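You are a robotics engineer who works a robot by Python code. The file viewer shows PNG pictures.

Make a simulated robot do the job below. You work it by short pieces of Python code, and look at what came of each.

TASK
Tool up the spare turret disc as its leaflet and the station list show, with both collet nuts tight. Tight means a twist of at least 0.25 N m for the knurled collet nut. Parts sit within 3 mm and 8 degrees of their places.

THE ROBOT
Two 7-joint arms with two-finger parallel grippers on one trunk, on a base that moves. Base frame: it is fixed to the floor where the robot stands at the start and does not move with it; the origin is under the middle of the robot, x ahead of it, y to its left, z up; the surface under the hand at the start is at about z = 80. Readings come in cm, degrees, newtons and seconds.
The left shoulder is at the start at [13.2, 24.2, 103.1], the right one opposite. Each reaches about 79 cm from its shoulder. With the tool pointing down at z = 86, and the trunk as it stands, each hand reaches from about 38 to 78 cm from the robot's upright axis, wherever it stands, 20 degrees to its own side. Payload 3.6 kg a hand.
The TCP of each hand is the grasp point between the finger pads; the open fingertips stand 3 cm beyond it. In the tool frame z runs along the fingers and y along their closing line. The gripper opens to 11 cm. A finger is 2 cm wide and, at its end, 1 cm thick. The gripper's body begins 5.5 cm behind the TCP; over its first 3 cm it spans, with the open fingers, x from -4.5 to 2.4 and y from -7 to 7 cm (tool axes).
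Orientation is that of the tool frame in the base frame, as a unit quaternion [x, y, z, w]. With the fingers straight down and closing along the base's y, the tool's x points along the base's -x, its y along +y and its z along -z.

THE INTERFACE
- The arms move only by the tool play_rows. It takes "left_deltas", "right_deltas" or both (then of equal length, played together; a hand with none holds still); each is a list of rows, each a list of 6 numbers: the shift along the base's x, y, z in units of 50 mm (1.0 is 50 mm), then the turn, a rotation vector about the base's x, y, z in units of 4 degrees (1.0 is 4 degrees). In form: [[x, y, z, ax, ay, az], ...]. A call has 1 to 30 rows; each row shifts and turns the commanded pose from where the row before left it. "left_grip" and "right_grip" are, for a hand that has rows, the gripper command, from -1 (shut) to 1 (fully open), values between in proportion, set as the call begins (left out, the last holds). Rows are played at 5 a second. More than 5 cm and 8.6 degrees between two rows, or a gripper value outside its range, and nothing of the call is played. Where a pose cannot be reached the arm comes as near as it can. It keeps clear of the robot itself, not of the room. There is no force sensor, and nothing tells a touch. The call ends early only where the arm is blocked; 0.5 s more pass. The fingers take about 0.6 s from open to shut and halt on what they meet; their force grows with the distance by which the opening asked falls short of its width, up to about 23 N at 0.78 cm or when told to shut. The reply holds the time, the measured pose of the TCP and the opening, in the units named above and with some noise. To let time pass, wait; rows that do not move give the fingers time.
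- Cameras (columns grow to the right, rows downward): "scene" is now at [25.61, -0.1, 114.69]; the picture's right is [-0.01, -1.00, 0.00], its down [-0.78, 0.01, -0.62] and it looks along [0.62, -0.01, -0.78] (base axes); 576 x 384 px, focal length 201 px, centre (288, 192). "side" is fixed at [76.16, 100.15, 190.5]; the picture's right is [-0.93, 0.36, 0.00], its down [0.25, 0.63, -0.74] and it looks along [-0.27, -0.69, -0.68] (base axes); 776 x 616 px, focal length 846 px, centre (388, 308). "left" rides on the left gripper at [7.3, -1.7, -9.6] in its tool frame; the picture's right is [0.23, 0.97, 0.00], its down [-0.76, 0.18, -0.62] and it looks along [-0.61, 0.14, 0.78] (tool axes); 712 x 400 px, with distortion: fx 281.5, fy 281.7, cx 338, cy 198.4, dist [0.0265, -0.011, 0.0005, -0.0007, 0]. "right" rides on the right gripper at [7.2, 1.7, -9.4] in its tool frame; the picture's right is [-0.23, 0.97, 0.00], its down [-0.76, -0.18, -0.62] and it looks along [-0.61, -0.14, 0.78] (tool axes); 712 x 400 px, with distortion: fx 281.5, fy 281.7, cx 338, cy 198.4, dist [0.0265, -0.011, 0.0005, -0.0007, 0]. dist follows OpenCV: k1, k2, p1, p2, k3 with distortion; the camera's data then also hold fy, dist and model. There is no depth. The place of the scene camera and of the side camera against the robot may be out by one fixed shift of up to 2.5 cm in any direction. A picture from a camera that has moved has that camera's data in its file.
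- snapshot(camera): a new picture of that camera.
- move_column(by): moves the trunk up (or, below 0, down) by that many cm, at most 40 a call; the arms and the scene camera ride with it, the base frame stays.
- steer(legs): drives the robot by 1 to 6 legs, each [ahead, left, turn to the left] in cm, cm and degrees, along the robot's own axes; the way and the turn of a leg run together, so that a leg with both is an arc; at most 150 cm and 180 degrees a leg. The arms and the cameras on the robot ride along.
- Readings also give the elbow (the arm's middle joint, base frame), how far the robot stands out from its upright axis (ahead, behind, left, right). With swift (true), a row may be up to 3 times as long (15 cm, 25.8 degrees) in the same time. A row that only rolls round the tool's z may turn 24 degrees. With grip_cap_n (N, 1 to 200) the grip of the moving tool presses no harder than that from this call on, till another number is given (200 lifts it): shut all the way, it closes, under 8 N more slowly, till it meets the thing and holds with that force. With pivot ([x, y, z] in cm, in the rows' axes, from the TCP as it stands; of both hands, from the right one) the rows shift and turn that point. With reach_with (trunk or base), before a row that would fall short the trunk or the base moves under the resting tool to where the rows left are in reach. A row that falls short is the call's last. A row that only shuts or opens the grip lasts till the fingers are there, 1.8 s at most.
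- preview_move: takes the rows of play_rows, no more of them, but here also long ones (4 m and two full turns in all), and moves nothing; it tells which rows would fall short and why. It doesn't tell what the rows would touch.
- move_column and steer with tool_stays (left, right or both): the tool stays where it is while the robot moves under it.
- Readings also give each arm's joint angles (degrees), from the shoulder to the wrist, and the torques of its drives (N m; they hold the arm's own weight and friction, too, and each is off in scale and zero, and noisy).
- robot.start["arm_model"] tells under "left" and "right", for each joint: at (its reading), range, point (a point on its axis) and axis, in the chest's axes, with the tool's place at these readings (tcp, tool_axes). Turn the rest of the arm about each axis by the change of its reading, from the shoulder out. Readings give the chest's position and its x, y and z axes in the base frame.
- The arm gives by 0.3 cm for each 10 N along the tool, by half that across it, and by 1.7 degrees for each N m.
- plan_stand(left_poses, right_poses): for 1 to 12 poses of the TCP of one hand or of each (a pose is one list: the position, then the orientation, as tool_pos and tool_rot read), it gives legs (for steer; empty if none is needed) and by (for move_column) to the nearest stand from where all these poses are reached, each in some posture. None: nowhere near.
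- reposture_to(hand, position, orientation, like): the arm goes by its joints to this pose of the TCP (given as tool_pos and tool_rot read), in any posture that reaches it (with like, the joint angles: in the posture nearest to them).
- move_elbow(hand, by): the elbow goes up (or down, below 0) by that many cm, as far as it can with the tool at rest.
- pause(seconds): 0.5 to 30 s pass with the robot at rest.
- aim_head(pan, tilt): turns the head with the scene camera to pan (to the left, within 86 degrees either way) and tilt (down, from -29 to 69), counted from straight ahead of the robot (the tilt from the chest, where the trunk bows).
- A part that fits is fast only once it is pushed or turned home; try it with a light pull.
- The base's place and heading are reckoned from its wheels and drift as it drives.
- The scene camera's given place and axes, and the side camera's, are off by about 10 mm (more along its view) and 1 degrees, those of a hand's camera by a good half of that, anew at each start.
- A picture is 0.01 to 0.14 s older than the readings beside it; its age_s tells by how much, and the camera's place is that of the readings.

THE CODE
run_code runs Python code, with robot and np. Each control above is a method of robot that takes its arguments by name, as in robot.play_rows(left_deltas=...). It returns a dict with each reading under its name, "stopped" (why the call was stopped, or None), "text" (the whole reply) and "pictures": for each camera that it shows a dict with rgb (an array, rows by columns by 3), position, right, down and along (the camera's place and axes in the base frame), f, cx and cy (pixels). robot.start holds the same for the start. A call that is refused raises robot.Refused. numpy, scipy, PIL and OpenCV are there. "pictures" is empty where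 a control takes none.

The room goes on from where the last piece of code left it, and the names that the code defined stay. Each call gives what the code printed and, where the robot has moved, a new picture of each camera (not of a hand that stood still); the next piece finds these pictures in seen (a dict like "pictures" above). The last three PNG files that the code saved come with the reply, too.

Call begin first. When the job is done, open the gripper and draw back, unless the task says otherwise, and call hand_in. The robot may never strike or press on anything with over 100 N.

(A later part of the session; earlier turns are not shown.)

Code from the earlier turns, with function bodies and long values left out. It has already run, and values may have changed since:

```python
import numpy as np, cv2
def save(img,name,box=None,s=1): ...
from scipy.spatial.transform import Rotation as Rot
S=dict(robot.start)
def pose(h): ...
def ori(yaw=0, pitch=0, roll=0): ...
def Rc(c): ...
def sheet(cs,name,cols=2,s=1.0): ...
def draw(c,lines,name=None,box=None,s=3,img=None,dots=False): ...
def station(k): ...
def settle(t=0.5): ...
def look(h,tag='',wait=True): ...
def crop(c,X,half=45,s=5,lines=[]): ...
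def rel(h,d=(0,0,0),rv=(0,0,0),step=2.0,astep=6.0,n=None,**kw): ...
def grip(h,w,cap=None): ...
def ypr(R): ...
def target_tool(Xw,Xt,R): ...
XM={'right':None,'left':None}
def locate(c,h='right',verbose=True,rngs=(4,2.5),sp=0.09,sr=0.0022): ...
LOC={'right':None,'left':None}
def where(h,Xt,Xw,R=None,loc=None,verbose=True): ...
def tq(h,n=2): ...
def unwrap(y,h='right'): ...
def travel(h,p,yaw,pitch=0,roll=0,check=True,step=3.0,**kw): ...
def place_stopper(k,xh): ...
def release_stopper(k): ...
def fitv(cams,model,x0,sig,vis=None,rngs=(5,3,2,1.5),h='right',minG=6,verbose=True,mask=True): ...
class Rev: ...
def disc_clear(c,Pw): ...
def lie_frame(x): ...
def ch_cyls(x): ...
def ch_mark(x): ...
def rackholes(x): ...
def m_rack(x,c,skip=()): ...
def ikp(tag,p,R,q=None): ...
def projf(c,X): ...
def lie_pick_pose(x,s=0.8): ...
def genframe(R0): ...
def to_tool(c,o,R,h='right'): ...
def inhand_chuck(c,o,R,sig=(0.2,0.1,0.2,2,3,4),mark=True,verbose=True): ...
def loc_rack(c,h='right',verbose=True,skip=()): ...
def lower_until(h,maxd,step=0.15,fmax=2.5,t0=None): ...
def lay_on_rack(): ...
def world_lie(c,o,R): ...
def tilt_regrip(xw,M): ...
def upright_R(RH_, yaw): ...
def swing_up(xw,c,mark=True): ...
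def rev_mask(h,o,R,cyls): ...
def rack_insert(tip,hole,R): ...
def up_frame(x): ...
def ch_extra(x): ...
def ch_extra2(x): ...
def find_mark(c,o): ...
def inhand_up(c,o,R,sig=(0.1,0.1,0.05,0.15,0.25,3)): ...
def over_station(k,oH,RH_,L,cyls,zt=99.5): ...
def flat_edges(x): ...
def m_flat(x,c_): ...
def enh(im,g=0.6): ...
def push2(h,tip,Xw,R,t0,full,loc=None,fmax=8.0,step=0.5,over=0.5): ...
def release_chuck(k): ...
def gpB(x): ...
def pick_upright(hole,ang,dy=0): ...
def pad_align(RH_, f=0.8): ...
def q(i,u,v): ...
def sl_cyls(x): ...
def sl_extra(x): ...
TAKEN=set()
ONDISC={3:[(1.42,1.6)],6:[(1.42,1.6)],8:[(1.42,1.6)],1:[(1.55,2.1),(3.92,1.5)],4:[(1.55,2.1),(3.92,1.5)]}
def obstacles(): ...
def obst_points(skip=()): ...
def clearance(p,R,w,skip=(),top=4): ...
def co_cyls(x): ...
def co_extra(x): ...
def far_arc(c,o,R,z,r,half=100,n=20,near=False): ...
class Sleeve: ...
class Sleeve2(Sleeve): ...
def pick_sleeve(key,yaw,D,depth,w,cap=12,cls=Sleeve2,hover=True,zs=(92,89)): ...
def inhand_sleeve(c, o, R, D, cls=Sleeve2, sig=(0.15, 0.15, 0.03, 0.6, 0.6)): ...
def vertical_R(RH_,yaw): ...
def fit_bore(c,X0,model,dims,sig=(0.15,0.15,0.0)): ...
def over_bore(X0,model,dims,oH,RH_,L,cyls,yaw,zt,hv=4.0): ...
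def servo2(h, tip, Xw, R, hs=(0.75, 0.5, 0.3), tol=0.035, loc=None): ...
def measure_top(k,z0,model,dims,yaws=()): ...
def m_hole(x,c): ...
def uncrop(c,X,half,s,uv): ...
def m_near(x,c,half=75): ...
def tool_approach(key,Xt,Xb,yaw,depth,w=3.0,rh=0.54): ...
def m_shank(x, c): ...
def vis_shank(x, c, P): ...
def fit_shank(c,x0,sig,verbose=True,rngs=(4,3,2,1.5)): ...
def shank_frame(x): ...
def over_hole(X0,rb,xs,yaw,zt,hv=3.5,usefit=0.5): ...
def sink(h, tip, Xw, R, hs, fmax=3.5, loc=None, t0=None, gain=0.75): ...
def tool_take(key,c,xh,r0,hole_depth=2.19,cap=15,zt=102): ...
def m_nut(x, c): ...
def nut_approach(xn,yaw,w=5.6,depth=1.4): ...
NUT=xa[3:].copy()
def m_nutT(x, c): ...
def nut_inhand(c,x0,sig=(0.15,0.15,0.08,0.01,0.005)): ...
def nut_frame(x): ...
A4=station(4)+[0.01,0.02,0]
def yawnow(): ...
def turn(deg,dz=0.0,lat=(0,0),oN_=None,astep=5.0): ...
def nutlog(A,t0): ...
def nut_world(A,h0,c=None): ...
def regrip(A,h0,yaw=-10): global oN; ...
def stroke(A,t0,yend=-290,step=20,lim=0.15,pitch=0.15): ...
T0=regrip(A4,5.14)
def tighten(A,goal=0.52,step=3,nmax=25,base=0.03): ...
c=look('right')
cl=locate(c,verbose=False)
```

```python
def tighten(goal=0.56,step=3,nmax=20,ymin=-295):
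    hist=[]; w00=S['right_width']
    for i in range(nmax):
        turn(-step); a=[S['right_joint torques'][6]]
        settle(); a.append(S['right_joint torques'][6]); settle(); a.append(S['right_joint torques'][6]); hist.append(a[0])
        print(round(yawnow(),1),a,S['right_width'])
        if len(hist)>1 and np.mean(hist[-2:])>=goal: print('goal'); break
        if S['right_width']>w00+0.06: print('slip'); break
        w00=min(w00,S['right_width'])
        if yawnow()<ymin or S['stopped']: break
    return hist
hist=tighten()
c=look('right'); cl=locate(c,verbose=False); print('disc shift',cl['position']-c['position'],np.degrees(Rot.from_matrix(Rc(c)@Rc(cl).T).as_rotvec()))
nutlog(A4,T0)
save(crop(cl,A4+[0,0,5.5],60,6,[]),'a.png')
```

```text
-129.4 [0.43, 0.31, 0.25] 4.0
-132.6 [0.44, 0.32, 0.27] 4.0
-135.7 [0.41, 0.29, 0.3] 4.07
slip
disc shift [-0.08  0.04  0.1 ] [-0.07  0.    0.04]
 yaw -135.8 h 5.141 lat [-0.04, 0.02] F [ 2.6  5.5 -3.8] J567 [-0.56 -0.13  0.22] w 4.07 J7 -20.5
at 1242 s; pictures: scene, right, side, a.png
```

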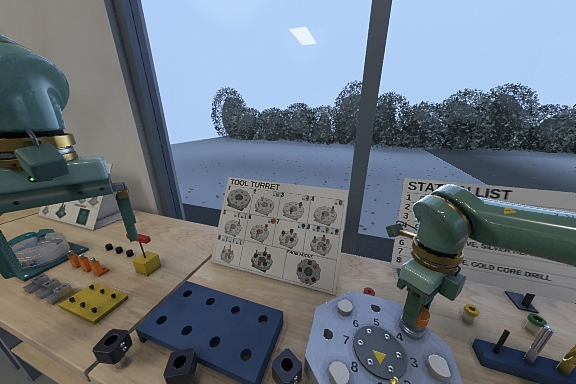

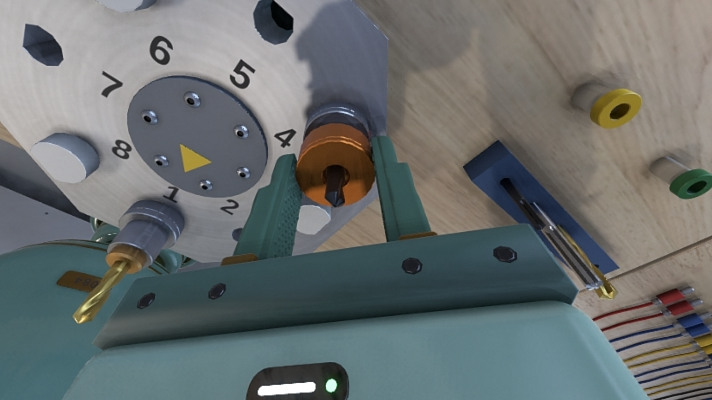

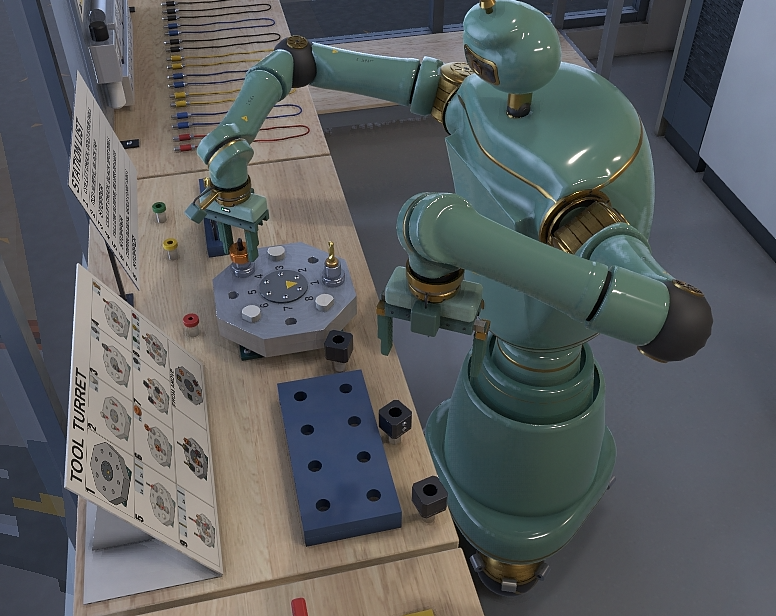

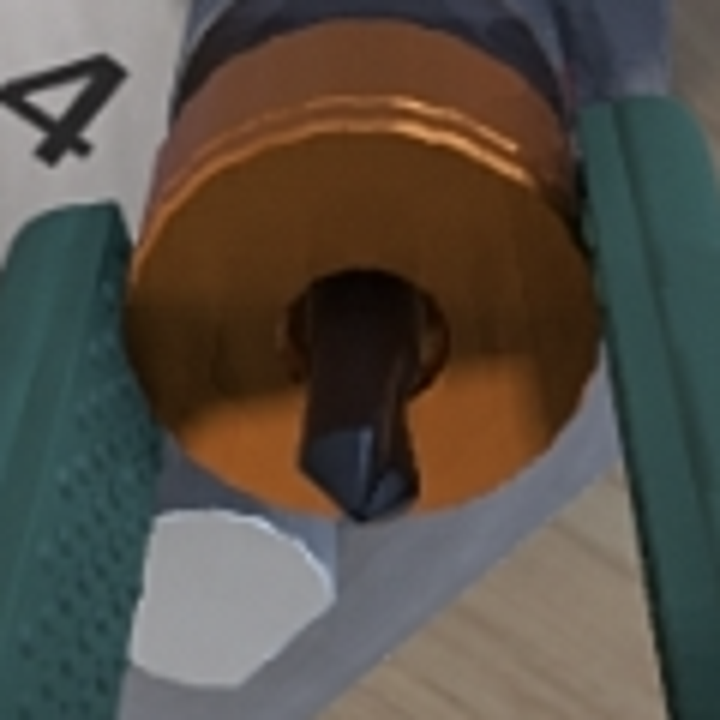

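```python
for i in range(14):
    turn(-3); a=[S['right_joint torques'][6]]
    settle(); a.append(S['right_joint torques'][6])
    print(round(yawnow(),1),a,S['right_width'])
    if a[0]>0.65: break
nutlog(A4,T0)
rel('right',[0,0,0.05]); grip('right',5.8); XM['right']=None
z=[]
for i in range(5):
    turn(-3); a=[S['right_joint torques'][6]]; settle(); a.append(S['right_joint torques'][6]); z.append(a)
print('free air',z)
c=look('right'); cl=locate(c,verbose=False); save(crop(cl,A4+[0,0,5.5],60,6,[]),'a.png')
```

```text
-138.3 [0.33, 0.31] 4.13
-141.5 [0.36, 0.34] 4.1
-144.5 [0.33, 0.27] 4.13
-147.5 [0.28, 0.3] 4.15
-150.6 [0.27, 0.22] 4.16
-153.7 [0.21, 0.19] 4.16
-156.9 [0.24, 0.19] 4.15
-159.6 [0.14, 0.14] 4.11
-163.0 [0.03, 0.02] 4.1
-165.5 [0.18, 0.18] 4.01
-168.4 [0.43, 0.33] 4.06
-171.6 [0.41, 0.25] 4.08
-174.5 [0.37, 0.31] 4.12
-177.5 [0.35, 0.29] 4.15
 yaw -177.6 h 5.151 lat [-0.03, 0.05] F [ 3.9  1.8 -3.3] J567 [-0.08  0.    0.22] w 4.15 J7 20.3
free air [[0.05, 0.01], [0.03, 0.05], [-0.02, -0.01], [0.06, 0.06], [-0.02, 0.01]]
at 1263 s; pictures: scene, right, side, a.png
```

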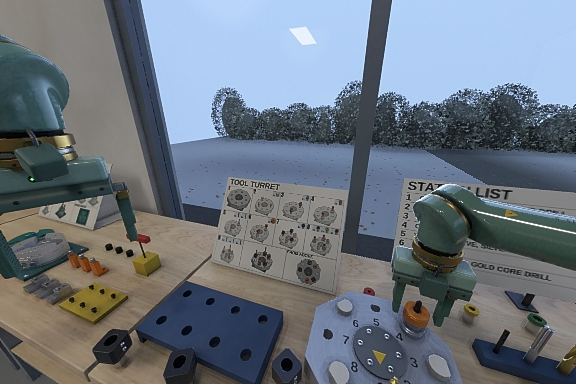

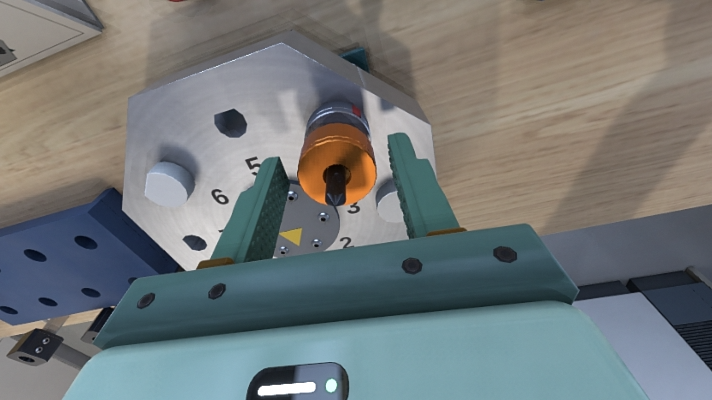

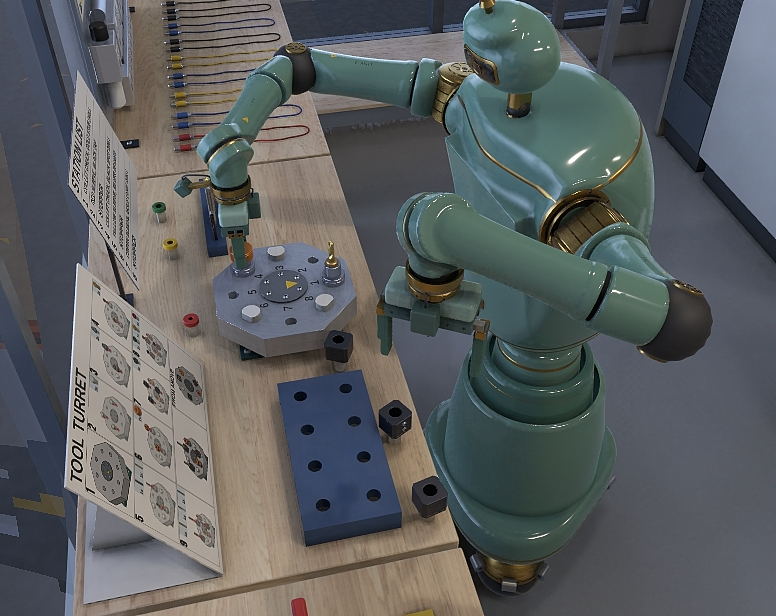

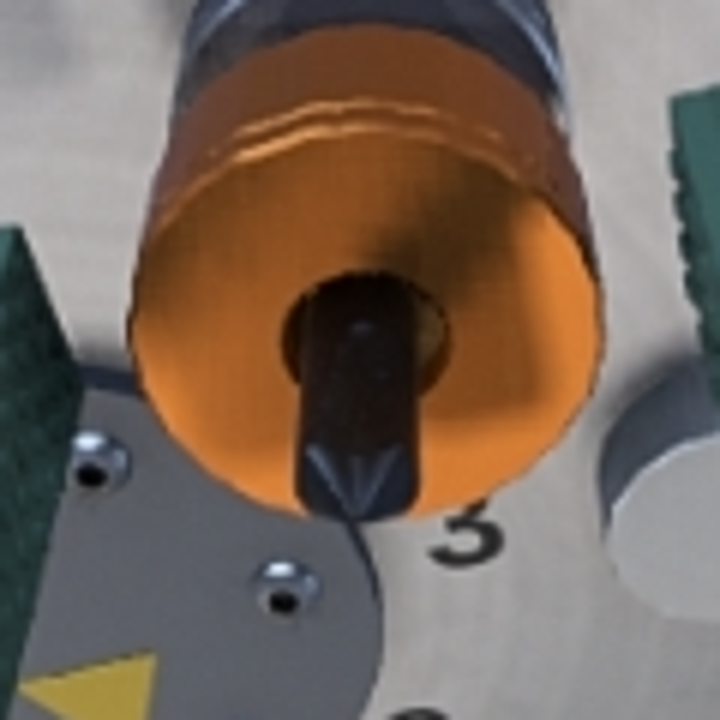

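```python
ONDISC[4]=[(1.55,2.1),(3.3,1.5),(5.16,2.1),(7.8,0.5)]
rel('right',[0,0,103.5-pose('right')[0][2]],step=1.0)
n2=np.array([50.85,-55.55,81.75])
for yaw in (-98,-188,-230,-255,-278,-295): print(yaw,clearance([n2[0],n2[1],83.35],ori(yaw),5.6,('nut2',),3))
travel('right',[50,-45,103],-220)
travel('right',[n2[0],n2[1],98],-230)
c=look('right'); xn=fitv([c],m_nut,np.r_[n2,NUT],[0.5,0.5],rngs=(7,5,3,1.5))
save(crop(c,xn[:3],80,5,[(l,(0,255,0)) for l in m_nut(xn,c)]),'a.png')
```

```text
-98 [(0.0, 'core_t', 'cam'), (0.0, 'toolrack', 'fing+'), (0.65, 'ream_t', 'cam')]
-188 [(1.97, 'core_t', 'body'), (2.25, 'toolrack', 'fing+'), (5.17, 'ream_t', 'body')]
-230 [(0.0, 'toolrack', 'fing-'), (1.06, 'core_t', 'body'), (4.82, 'ream_t', 'body')]
-255 [(0.0, 'core_t', 'body'), (0.0, 'toolrack', 'fing-'), (4.74, 'ream_t', 'body')]
-278 [(0.0, 'toolrack', 'fing-'), (2.09, 'core_t', 'body'), (7.14, 'ream_t', 'body')]
-295 [(0.0, 'toolrack', 'fing-'), (3.28, 'core_t', 'body'), (8.1, 'ream_t', 'body')]
right t 1267.4 pos [ 49.95 -45.23 103.44] ypr [139.9   0.   -0.4] w 5.84 J [130.6, 66.0, -103.9, 96.1, -121.0, 124.1, 27.0] stop None
right t 1268.6 pos [ 50.92 -55.44  97.82] ypr [130.1   0.1   0.6] w 5.84 J [124.2, 70.9, -105.9, 82.8, -123.2, 117.2, 22.0] stop None
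fit [50.677, -55.566, 81.75, 0.691, 2.067, 1.839, 2.085] n [102] mad 0.226
at 1269 s; pictures: scene, right, side, a.png
```

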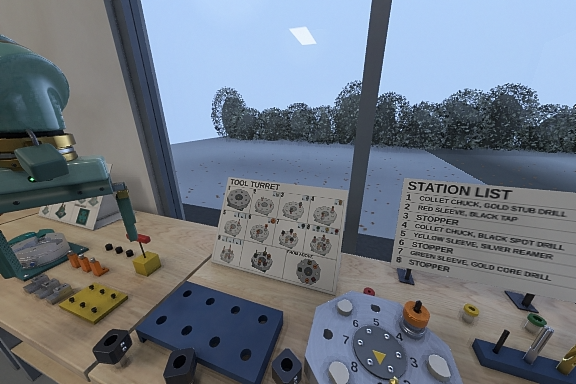

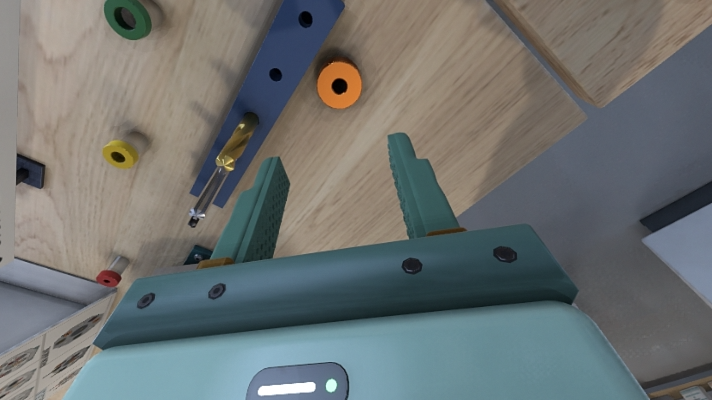

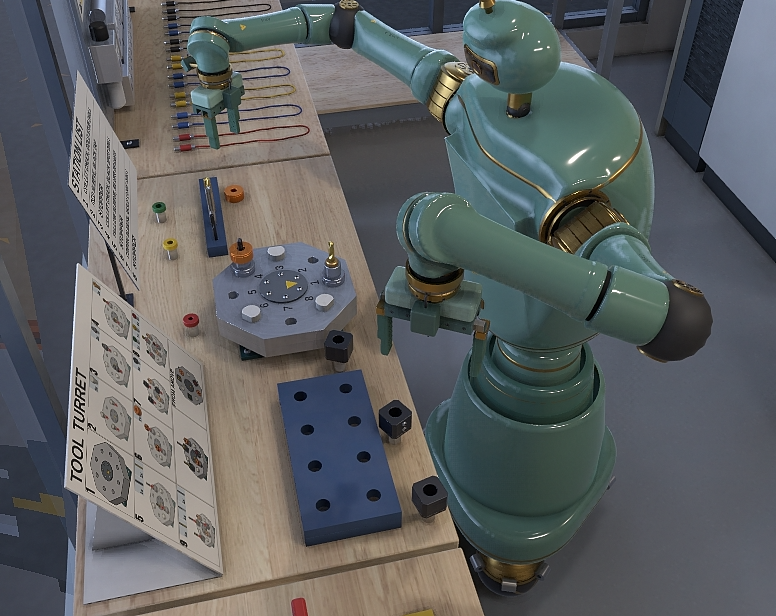

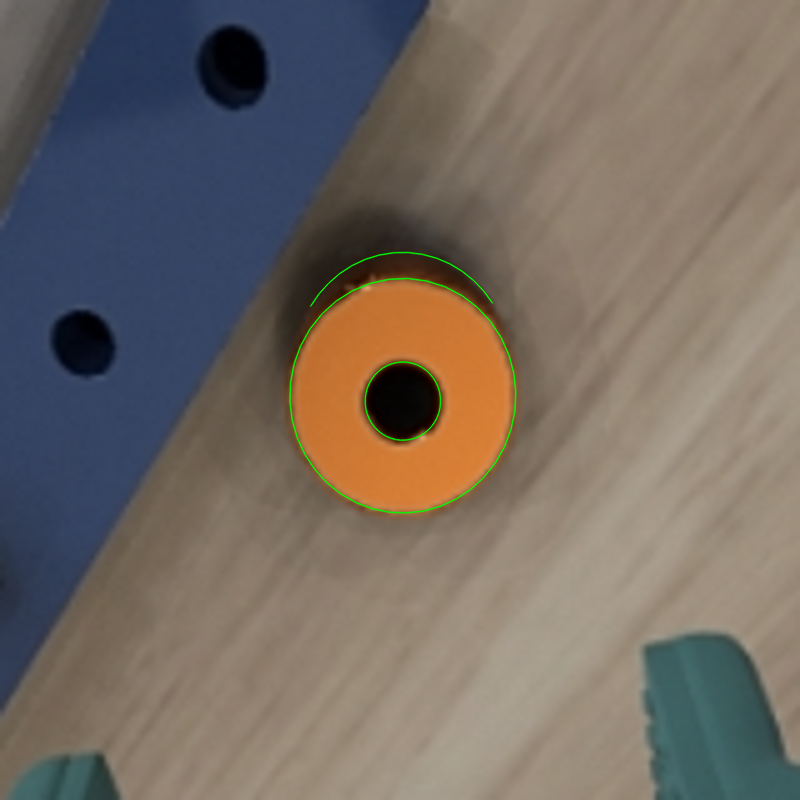

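```python
for yaw in (-165,-172,-180,-188): print(yaw,clearance([xn[0],xn[1],83.35],ori(yaw),5.6,('nut2',),3))
yaw=-180
travel('right',[xn[0],xn[1],97],yaw)
cs,x=nut_approach(xn,yaw)
c=cs[-1]; oN=to_tool(c,x[:3],np.eye(3))[0]; print(oN)
im0=draw(c,[(l,(0,255,0)) for l in m_nut(x,c)],None,(280,105,395,220),6,dots=True)
if abs(oN[1])<0.15 and abs(oN[0])<0.2:
    print('w',grip('right',0,cap=200)); TAKEN.add('nut2')
    rel('right',[0,0,1.5],step=0.5)
    c=look('right'); xN,im=nut_inhand(c,np.r_[oN,0,0])
    rel('right',[0,0,104.5-pose('right')[0][2]],step=1.5)
    sheet([im0,im],'a.png')
else: save(im0,'a.png')
```

```text
-165 [(0.74, 'toolrack', 'fing+'), (2.79, 'core_t', 'cam'), (6.85, 'ream_t', 'wrist')]
-172 [(1.21, 'toolrack', 'fing+'), (3.69, 'core_t', 'cam'), (6.19, 'ream_t', 'body')]
-180 [(1.79, 'toolrack', 'fing+'), (3.11, 'core_t', 'body'), (5.6, 'ream_t', 'body')]
-188 [(2.14, 'core_t', 'body'), (2.41, 'toolrack', 'fing+'), (5.28, 'ream_t', 'body')]
right t 1271.0 pos [ 50.69 -55.49  96.91] ypr [-180.     0.1    0. ] w 5.84 J [125.0, 71.9, -108.6, 83.9, -121.2, 113.9, -26.1] stop None
[0.03 0.07 1.57]
w 4.17
fit [0.011, -0.042, 1.482, -0.001, 0.001] n [80] mad 0.114
at 1284 s; pictures: scene, right, side, a.png
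```

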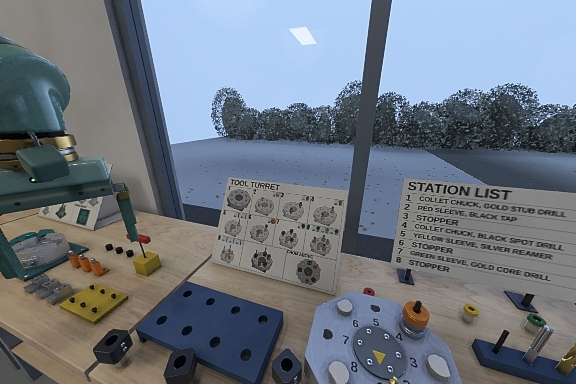

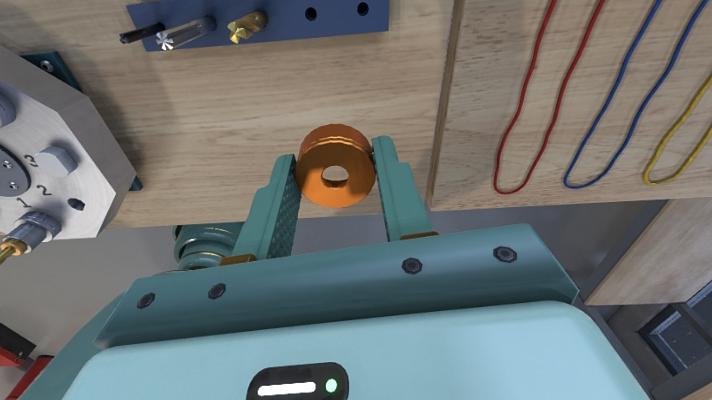

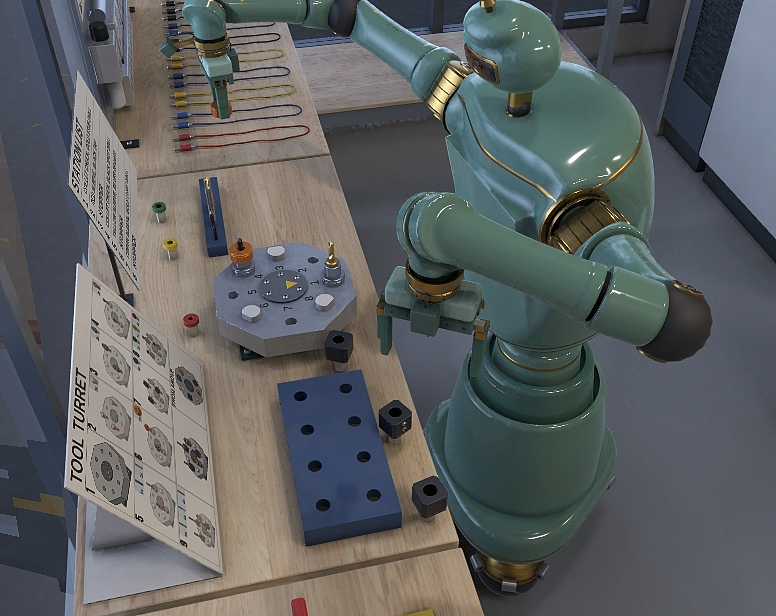

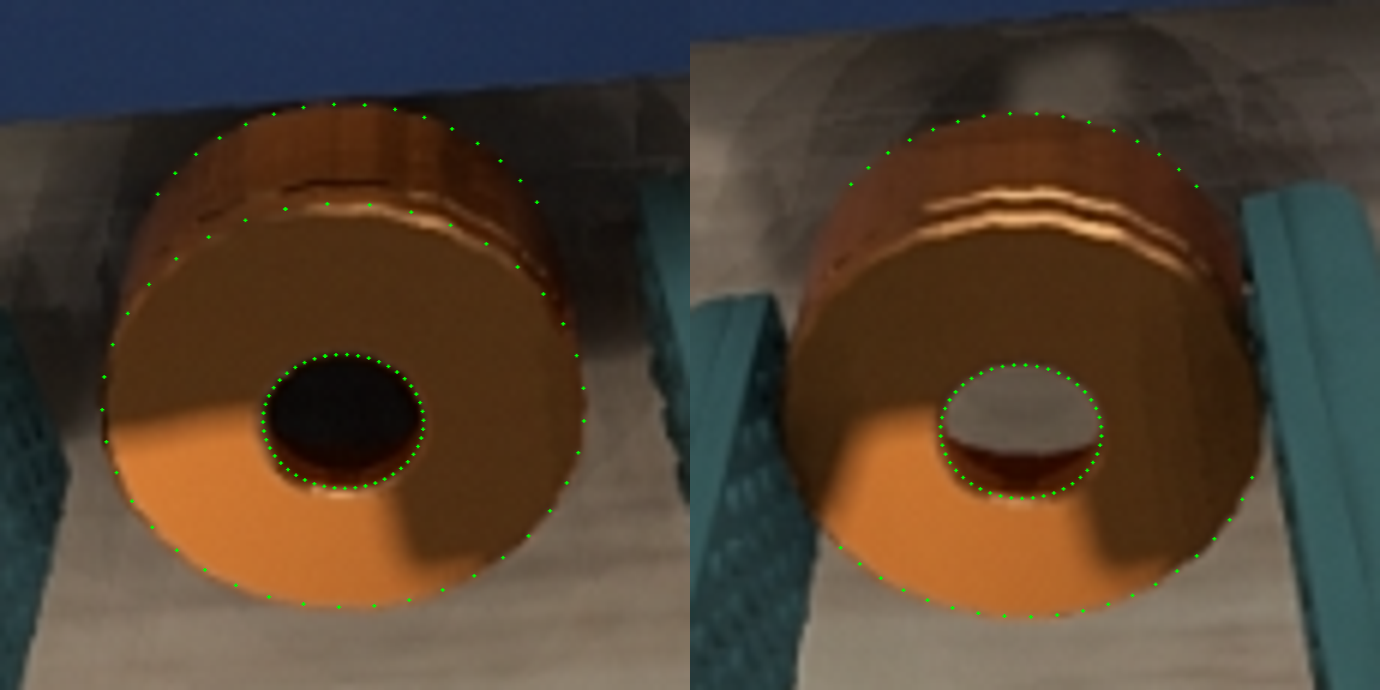

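```python
xN[3:5]*=0.5
oN,RN=nut_frame(xN); XM['right']=rev_mask('right',oN,RN,[(-NUT[2],0,2.15)])
yawN=0; R=vertical_R(RN,yawN); y_,p_,r_=ypr(R)
A1=station(1)+[0.01,-0.01,0]
pp=target_tool(A1,oN,R); pp[2]=104.5
ok=travel('right',[46,-30,104.5],-110) and travel('right',pp,y_,p_,r_)
if ok:
    e,rv=where('right',oN,A1+[0,0,12],R); rel('right',e,rv if np.linalg.norm(rv)>0.3 else (0,0,0),step=0.8)
    e,rv=where('right',oN,A1+[0,0,10.8],R); rel('right',e*[0.8,0.8,1],step=0.5)
    ok,t0,e=sink('right',oN,A1,R,(10.1,9.5,8.9,8.2,7.5,6.9,6.4,6.1,5.9,5.75,5.6),gain=0.6)
    c=LOC['right']; save(crop(c,A1+[0,0,6],60,6,[]),'a.png')
```

```text
right t 1286.8 pos [ 45.54 -30.09 104.69] ypr [-109.7    0.1   -0.3] w 4.17 J [132.3, 53.9, -101.7, 113.0, -108.3, 116.4, -50.6] stop None
right t 1290.4 pos [ 41.89 -13.07 104.53] ypr [-0.5 -0.1  0.2] w 4.17 J [129.9, 27.7, -96.0, 112.6, -98.6, 105.5, -129.5] stop None
  need [-0.269, 0.038, -3.555] rot [-0.4  -0.07  0.32] tq [14.28, -0.14, 9.06, -2.41, 0.0, 0.06, -0.02]
  need [0.144, -0.04, -1.172] rot [ 0.16 -0.17 -0.13] tq [14.18, 0.41, 9.61, -1.92, -0.04, -0.02, 0.0]
  h 10.21 lat [-0.158, -0.003] F [-0.4  0.6  0.5] rot [ 0.19 -0.14 -0.14]
  h 9.43 lat [-0.023, 0.014] F [ 1.2  0.8 -1. ] rot [ 0.19 -0.13 -0.12]
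  h 8.91 lat [-0.059, -0.008] F [ 1.1  0.2 -0.3] rot [ 0.21 -0.17 -0.12]
  h 8.25 lat [0.051, -0.082] F [ 0.8 -0.6 -0.3] rot [ 0.27 -0.13 -0.12]
  h 7.42 lat [0.005, -0.145] F [ 1.2  0.8 -1.2] rot [ 0.24 -0.14 -0.11]
  h 6.89 lat [0.001, 0.059] F [ 1.5 -0.7 -0.9] rot [ 0.23 -0.11 -0.11]
  h 6.52 lat [-0.001, 0.049] F [ 2.4  2.2 -2.2] rot [ 0.23 -0.01 -0.16]
  h 6.12 lat [-0.054, -0.065] F [ 2.1  0.8 -1.6] rot [ 0.29 -0.07 -0.13]
  h 5.95 lat [0.033, -0.042] F [ 2.8  1.7 -1.7] rot [ 0.25 -0.03 -0.09]
  h 5.72 lat [0.014, -0.033] F [ 1.6  0.5 -0.1] rot [ 0.17 -0.11 -0.1 ]
  h 5.72 lat [0.01, -0.03] F [ 0.4 -1.6  5. ] rot [ 0.12 -0.14 -0.11]
TOUCH
at 1315 s; pictures: scene, right, side, a.png
```

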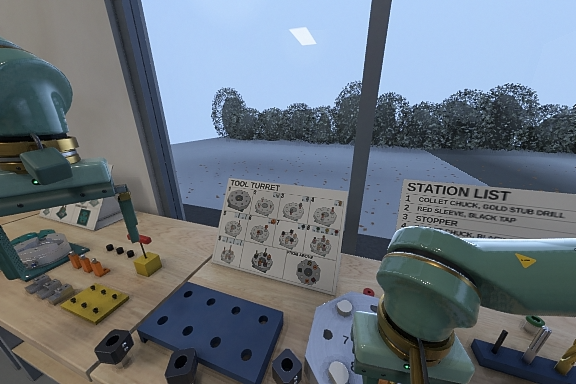

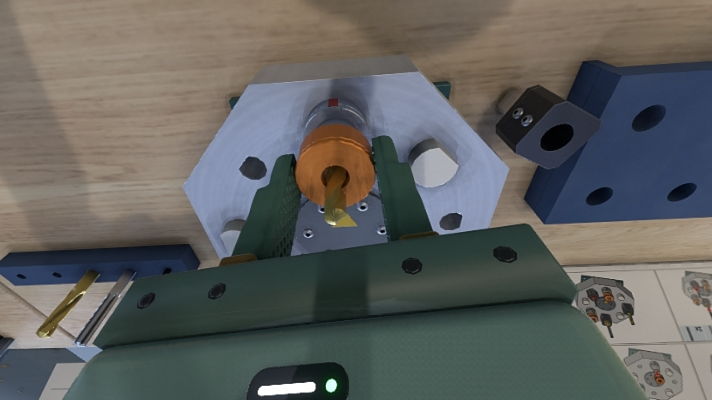

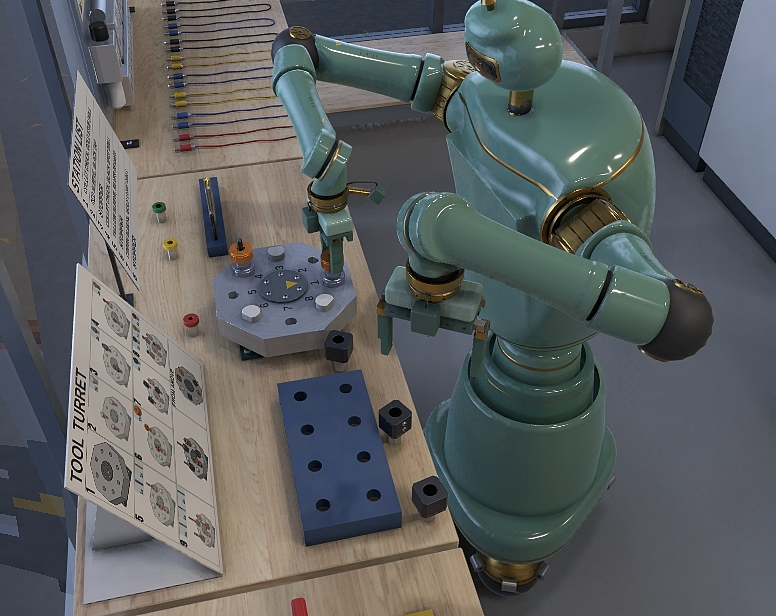

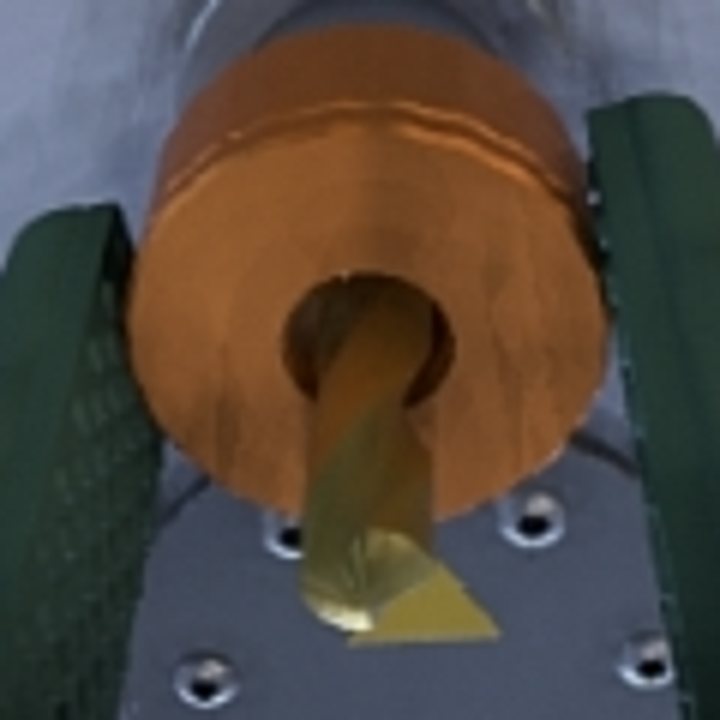

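```python
pz=pose('right')[0]
print(min(clearance(pz,ori(y),6,('st1_0','st1_1','st1_2','st1_3'),1) for y in range(0,-301,-20)))
T0=t0.copy(); T0[6]=0.04
free=stroke(A1,T0,yend=-280,step=28,lim=0.12)
if free:
    T0=regrip(A1,5.6,yaw=0); rel('right',[0,0,-0.08]); T0[6]=0.04
    free=stroke(A1,T0,yend=-280,step=35,lim=0.12)
c=LOC['right']; save(crop(c,A1+[0,0,6],60,6,[]),'a.png')
```

```text
[(3.15, 'st8_0', 'tip+')]
 yaw -28.0 h 5.687 lat [0.01, -0.01] F [1.3 1.6 0.9] J567 [-0.24 -0.03  0.02] w 4.17 J7 -93.1
 yaw -56.1 h 5.69 lat [-0.0, 0.02] F [1.4 3.5 3. ] J567 [-0.34  0.02  0.06] w 4.17 J7 -66.0
 yaw -83.8 h 5.673 lat [0.03, 0.01] F [4.5 2.5 3.6] J567 [0.11 0.05 0.06] w 4.17 J7 -39.0
 yaw -112.0 h 5.673 lat [0.02, 0.02] F [4.2 6.8 3.1] J567 [-0.03  0.33  0.04] w 4.17 J7 -12.2
 yaw -140.3 h 5.667 lat [0.02, 0.02] F [ 5.9  8.  -0.1] J567 [0.05 0.45 0.06] w 4.17 J7 14.6
 yaw -168.2 h 5.651 lat [0.02, 0.04] F [ 6.8  8.3 -1.5] J567 [0.02 0.42 0.04] w 4.17 J7 40.7
 yaw -196.3 h 5.634 lat [0.02, 0.05] F [ 7.8  8.3 -4.8] J567 [0.02 0.38 0.08] w 4.17 J7 67.0
 yaw -224.3 h 5.628 lat [0.02, 0.05] F [ 8.3  7.  -4.4] J567 [0.1  0.41 0.02] w 4.17 J7 92.3
 yaw -252.2 h 5.613 lat [0.04, 0.05] F [10.3  7.2 -4.8] J567 [0.4  0.68 0.04] w 4.17 J7 116.9
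 yaw -280.3 h 5.576 lat [0.02, 0.01] F [10.2  1.1 -0.5] J567 [ 0.29  0.21 -0.01] w 4.17 J7 141.9
open: need [ 0.03 -0.   -0.09] [ 0.22 -0.14 -0.13] nut at [-0.03 -0.    5.65]
w 4.12 F [-0.86  0.31  0.96]
nut in tool [-0.06 -0.04  1.68]
 yaw -34.8 h 5.608 lat [-0.0, -0.01] F [-0.8 -0.7  3.4] J567 [-0.24 -0.24  0.07] w 4.12 J7 -85.9
 yaw -69.8 h 5.617 lat [-0.0, -0.0] F [-0.1 -0.3 -3.8] J567 [-0.33 -0.18  0.  ] w 4.12 J7 -52.0
 yaw -104.7 h 5.6 lat [0.01, 0.02] F [ 0.7  5.1 -3. ] J567 [-0.29  0.16  0.02] w 4.12 J7 -18.2
 yaw -139.7 h 5.591 lat [0.0, 0.0] F [ 4.2 -0.6  0.3] J567 [0.24 0.16 0.02] w 4.12 J7 15.3
 yaw -174.7 h 5.572 lat [-0.0, 0.03] F [ 1.5  5.5 -1.6] J567 [-0.32  0.1   0.06] w 4.12 J7 48.1
 yaw -209.9 h 5.533 lat [0.02, 0.04] F [ 4.3  6.5 -2.3] J567 [-0.01  0.32  0.06] w 4.12 J7 81.1
 yaw -244.6 h 5.547 lat [0.02, 0.03] F [ 6.   0.7 -4.9] J567 [0.2  0.15 0.  ] w 4.12 J7 112.6
 yaw -279.8 h 5.499 lat [0.02, 0.01] F [ 7.6  2.1 -1.3] J567 [0.22 0.22 0.02] w 4.12 J7 142.4
at 1380 s; pictures: scene, right, side, a.png
```

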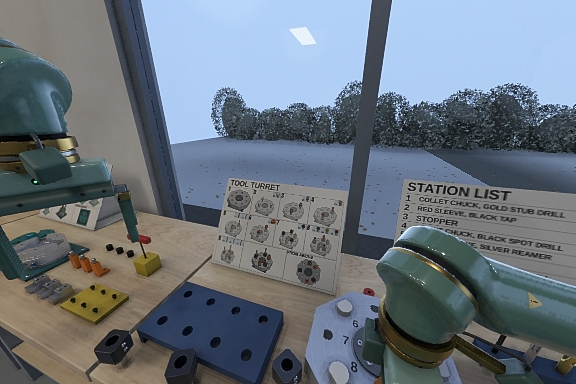

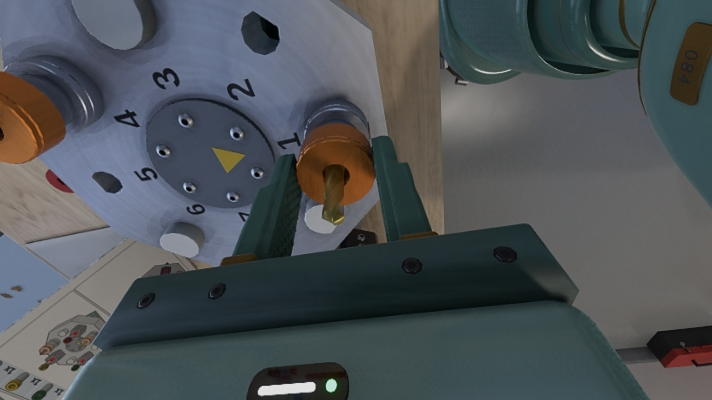

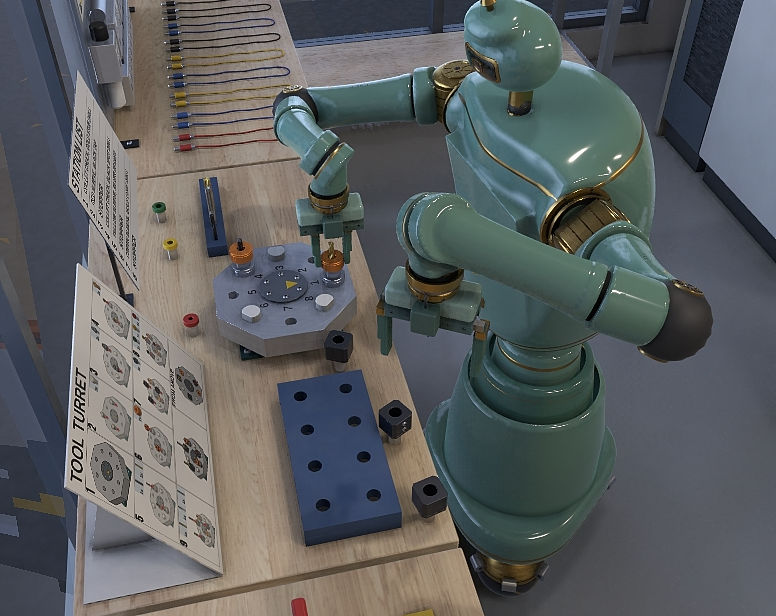

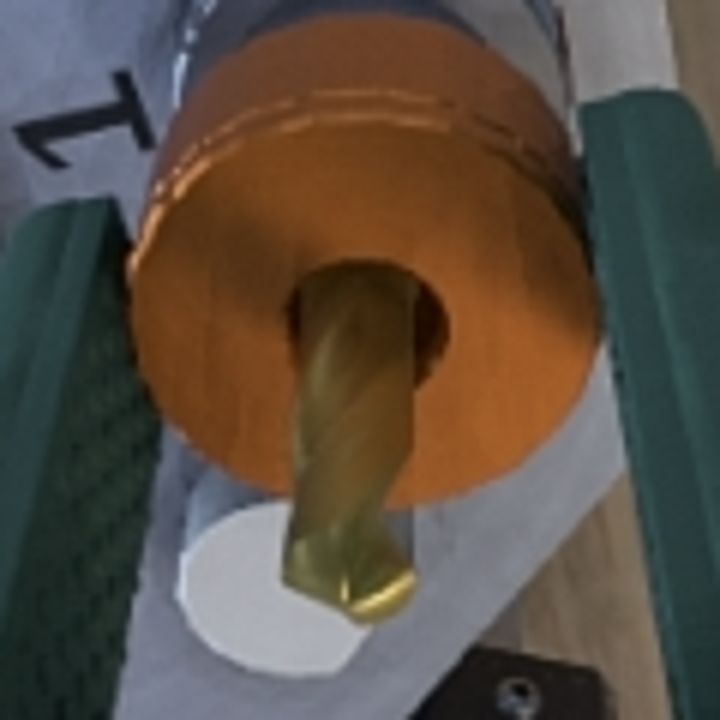

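```python
for h0 in (5.51,5.39,5.28):
    T0=regrip(A1,h0,yaw=0); rel('right',[0,0,-0.06]); T0[6]=0.04
    free=stroke(A1,T0,yend=-280,step=35 if h0>5.3 else 20,lim=0.1)
    if not free: break
c=LOC['right']; save(crop(c,A1+[0,0,6],60,6,[]),'a.png')
```

```text
open: need [ 0.04 -0.02 -0.03] [ 0.21 -0.03  0.  ] nut at [-0.03 -0.    5.51]
w 4.1 F [-1.36 -1.78  1.06]
nut in tool [ 0.   -0.05  1.72]
 yaw -35.2 h 5.5 lat [-0.08, 0.08] F [-0.6  3.  -0.3] J567 [-0.3   0.08  0.04] w 4.05 J7 -85.7
 yaw -70.2 h 5.499 lat [-0.02, 0.09] F [-0.9 -5.8  0.1] J567 [-0.31 -0.55  0.04] w 4.05 J7 -51.6
 yaw -105.3 h 5.484 lat [0.02, 0.11] F [-2.8  6.2 -8.7] J567 [-0.86 -0.1   0.06] w 4.05 J7 -17.7
 yaw -139.8 h 5.484 lat [0.06, 0.09] F [-1.3  7.9 -6.5] J567 [-0.84 -0.08  0.06] w 4.05 J7 15.3
 yaw -175.2 h 5.454 lat [0.09, 0.03] F [-0.7  6.1 -5.9] J567 [-0.8  -0.18  0.06] w 4.05 J7 48.9
 yaw -209.9 h 5.44 lat [0.09, -0.01] F [ 1.6 12.9 -6.8] J567 [-0.63  0.5   0.06] w 4.05 J7 81.4
 yaw -245.1 h 5.448 lat [0.05, -0.03] F [ 4.2 11.1 -6.1] J567 [-0.22  0.55  0.06] w 4.05 J7 112.5
 yaw -280.1 h 5.398 lat [-0.02, -0.05] F [ 6.  12.8 -6.7] J567 [-0.14  0.61  0.04] w 4.05 J7 143.1
open: need [ 0.04 -0.02  0.01] [ 0.23 -0.32  0.07] nut at [-0.03  0.    5.42]
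w 4.15 F [ 0.76 -0.02 -0.79]
nut in tool [-0.   -0.05  1.59]
 yaw -34.7 h 5.393 lat [0.01, 0.03] F [ 1.6  0.1 -5.3] J567 [ 0.18  0.14 -0.02] w 4.15 J7 -85.6
 yaw -70.0 h 5.385 lat [0.01, 0.04] F [-0.7  5.7 -7.8] J567 [-0.49  0.1   0.02] w 4.15 J7 -51.6
 yaw -104.9 h 5.39 lat [0.02, 0.04] F [-1.1  6.  -5.7] J567 [-0.46  0.07  0.04] w 4.15 J7 -17.9
 yaw -140.1 h 5.387 lat [0.02, 0.03] F [-1.3  4.9 -8.1] J567 [-0.62 -0.01  0.02] w 4.15 J7 16.0
 yaw -175.3 h 5.369 lat [0.03, 0.04] F [ 3.1  7.2 -5.7] J567 [-0.08  0.33  0.04] w 4.15 J7 49.5
 yaw -210.3 h 5.333 lat [0.03, 0.03] F [ 2.9  7.3 -5.5] J567 [-0.13  0.34  0.04] w 4.15 J7 81.9
 yaw -245.3 h 5.341 lat [0.02, 0.03] F [ 4.5  6.6 -6.2] J567 [-0.13  0.27  0.06] w 4.15 J7 112.6
 yaw -280.4 h 5.298 lat [0.02, 0.01] F [ 9.4  3.4 -7.9] J567 [0.45 0.47 0.07] w 4.15 J7 143.5
open: need [ 0.04  0.03 -0.01] [0.18 0.23 0.05] nut at [-0.04  0.01  5.3 ]
w 4.16 F [-1.8  -0.18 -2.43]
nut in tool [-0.06 -0.04  1.64]
 yaw -19.6 h 5.28 lat [-0.01, 0.01] F [-1.9  2.8  0.3] J567 [-0.38  0.12  0.02] w 4.16 J7 -100.3
 yaw -39.6 h 5.282 lat [-0.0, 0.03] F [-2.2  2.8  0.4] J567 [-0.4   0.09  0.05] w 4.16 J7 -80.5
 yaw -59.6 h 5.284 lat [0.02, 0.04] F [-1.   4.3 -1.3] J567 [-0.42  0.1   0.02] w 4.16 J7 -61.1
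 yaw -79.7 h 5.266 lat [0.02, 0.03] F [-0.9  5.  -1.1] J567 [-0.42  0.1   0.06] w 4.16 J7 -41.9
 yaw -99.8 h 5.268 lat [0.01, 0.05] F [-0.9 10.7 -2.7] J567 [-0.52  0.37  0.04] w 4.16 J7 -23.0
 yaw -120.0 h 5.255 lat [0.01, 0.02] F [ 0.7  7.5 -2.6] J567 [-0.4   0.15  0.05] w 4.16 J7 -3.8
 yaw -139.7 h 5.261 lat [0.01, 0.03] F [ 0.5  9.8 -5.6] J567 [-0.56  0.51  0.06] w 4.16 J7 14.8
 yaw -160.0 h 5.248 lat [0.01, 0.04] F [ 0.7  9.3 -3.1] J567 [-0.62  0.42  0.02] w 4.16 J7 33.9
 yaw -179.9 h 5.239 lat [0.02, 0.05] F [ 3.7 11.5 -5.8] J567 [-0.15  0.74  0.05] w 4.16 J7 52.7
 yaw -199.7 h 5.212 lat [0.02, 0.04] F [ 1.9 10.2 -6.2] J567 [-0.57  0.4   0.06] w 4.16 J7 71.0
 yaw -219.9 h 5.232 lat [0.02, 0.06] F [ 4.7  8.1 -5.3] J567 [-0.1   0.33  0.02] w 4.16 J7 89.7
 yaw -240.0 h 5.23 lat [0.02, 0.05] F [ 6.3  8.5 -9.4] J567 [-0.05  0.39  0.02] w 4.16 J7 107.8
 yaw -260.0 h 5.203 lat [0.03, 0.05] F [ 6.6  7.  -4.9] J567 [0.3  0.6  0.02] w 4.16 J7 125.7
 yaw -279.7 h 5.181 lat [0.02, 0.04] F [ 8.7  8.3 -4.6] J567 [0.35 0.64 0.02] w 4.16 J7 143.0
at 1503 s; pictures: scene, right, side, a.png
```

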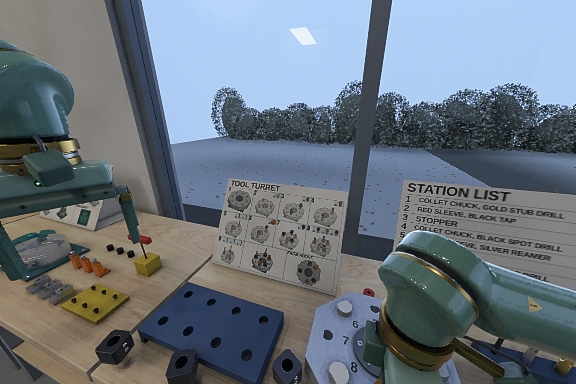

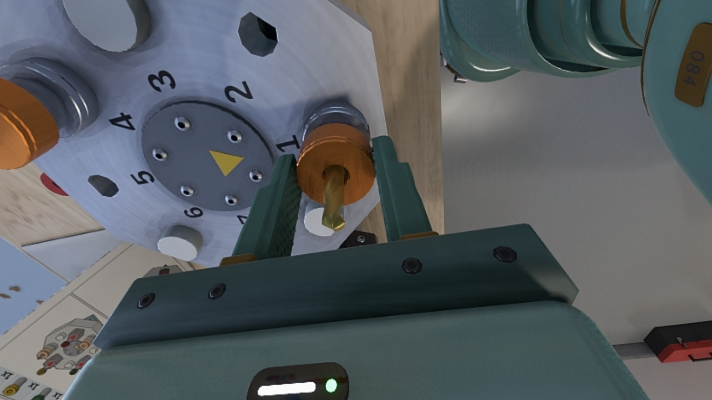

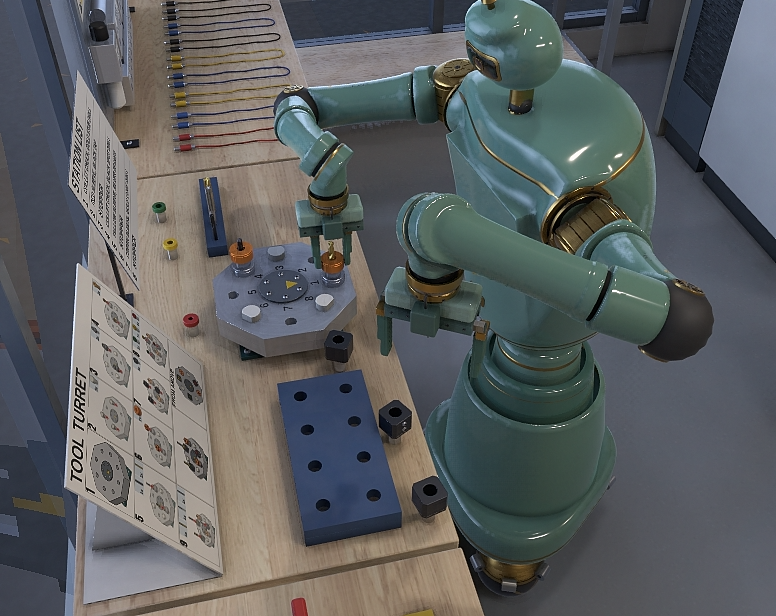

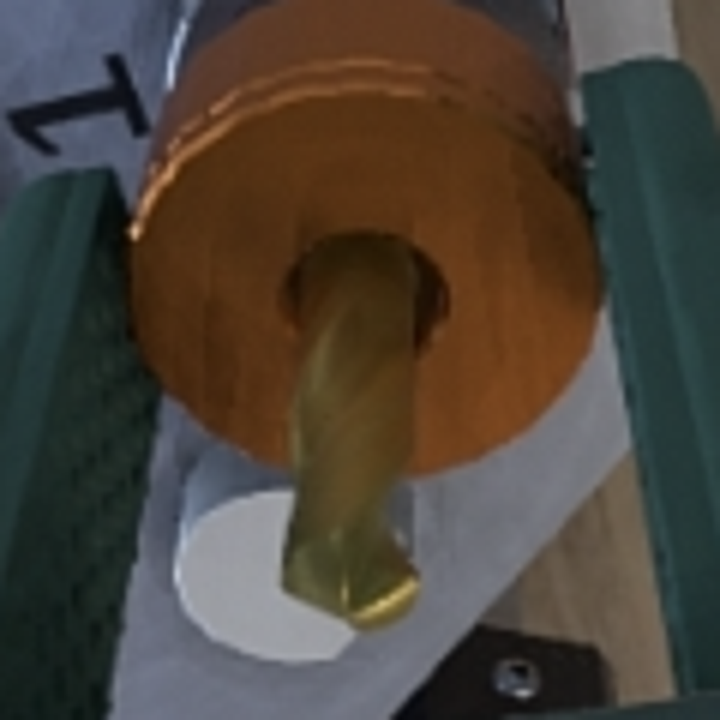

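```python
T0=regrip(A1,5.18,yaw=0); rel('right',[0,0,-0.06]); T0[6]=0.04
for i in range(24):
    turn(-10,dz=-0.004); a=S['right_joint torques'][6]; print(round(yawnow(),1),a,S['right_width'])
    if a>0.13: break
H=[]
for i in range(40):
    turn(-3); a=[S['right_joint torques'][6]]; settle(); a.append(S['right_joint torques'][6]); H.append(a[0])
    print(round(yawnow(),1),a,S['right_width'])
    if a[0]>0.62 or yawnow()<-280 or S['stopped']: break
nutlog(A1,T0)
c=LOC['right']; save(crop(c,A1+[0,0,6],60,6,[]),'a.png')
```

```text
open: need [0.04 0.   0.11] [0.01 0.06 0.2 ] nut at [-0.03  0.    5.16]
w 4.06 F [-1.5  -0.92 -2.15]
nut in tool [-0.04 -0.04  1.58]
-10.2 0.08 4.06
-20.0 0.03 4.06
-30.1 0.07 4.06
-40.0 0.08 4.06
-49.8 0.11 4.06
-59.6 0.21 4.06
-63.1 [0.21, 0.19] 4.06
-65.7 [0.18, 0.19] 4.06
-68.9 [0.24, 0.18] 4.06
-71.8 [0.21, 0.19] 4.06
-75.0 [0.26, 0.2] 4.06
-77.7 [0.26, 0.22] 4.06
-80.8 [0.28, 0.2] 4.06
-83.7 [0.27, 0.19] 4.06
-86.8 [0.29, 0.23] 4.06
-89.8 [0.33, 0.24] 4.06
-92.8 [0.34, 0.26] 4.06
-95.8 [0.33, 0.26] 4.06
-98.6 [0.34, 0.27] 4.06
-101.4 [0.35, 0.29] 4.06
-104.5 [0.37, 0.26] 4.06
-107.6 [0.36, 0.27] 4.06
-110.6 [0.38, 0.27] 4.06
-113.6 [0.41, 0.34] 4.06
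-116.4 [0.43, 0.31] 4.06
-119.3 [0.4, 0.37] 4.06
-122.5 [0.38, 0.3] 4.06
-125.4 [0.46, 0.33] 4.08
-128.6 [0.35, 0.28] 4.12
-131.6 [0.33, 0.3] 4.13
-134.7 [0.36, 0.28] 4.17
-137.8 [0.29, 0.26] 4.18
-140.6 [0.22, 0.26] 4.18
-143.7 [0.18, 0.2] 4.17
-146.8 [0.19, 0.17] 4.1
-150.1 [0.08, 0.11] 4.09
-152.8 [0.12, 0.15] 4.06
-155.4 [0.46, 0.28] 4.04
-158.4 [0.47, 0.35] 4.04
-161.5 [0.53, 0.37] 4.04
-164.4 [0.49, 0.38] 4.04
-167.4 [0.44, 0.39] 4.01
-170.5 [0.48, 0.35] 4.06
-173.5 [0.34, 0.29] 4.13
-176.6 [0.39, 0.33] 4.14
-179.4 [0.3, 0.31] 4.15
 yaw -179.5 h 5.136 lat [0.01, 0.03] F [ 0.1 10.7 -1.5] J567 [-0.46  0.51  0.24] w 4.15 J7 52.7
at 1564 s; pictures: scene, right, side, a.png
```

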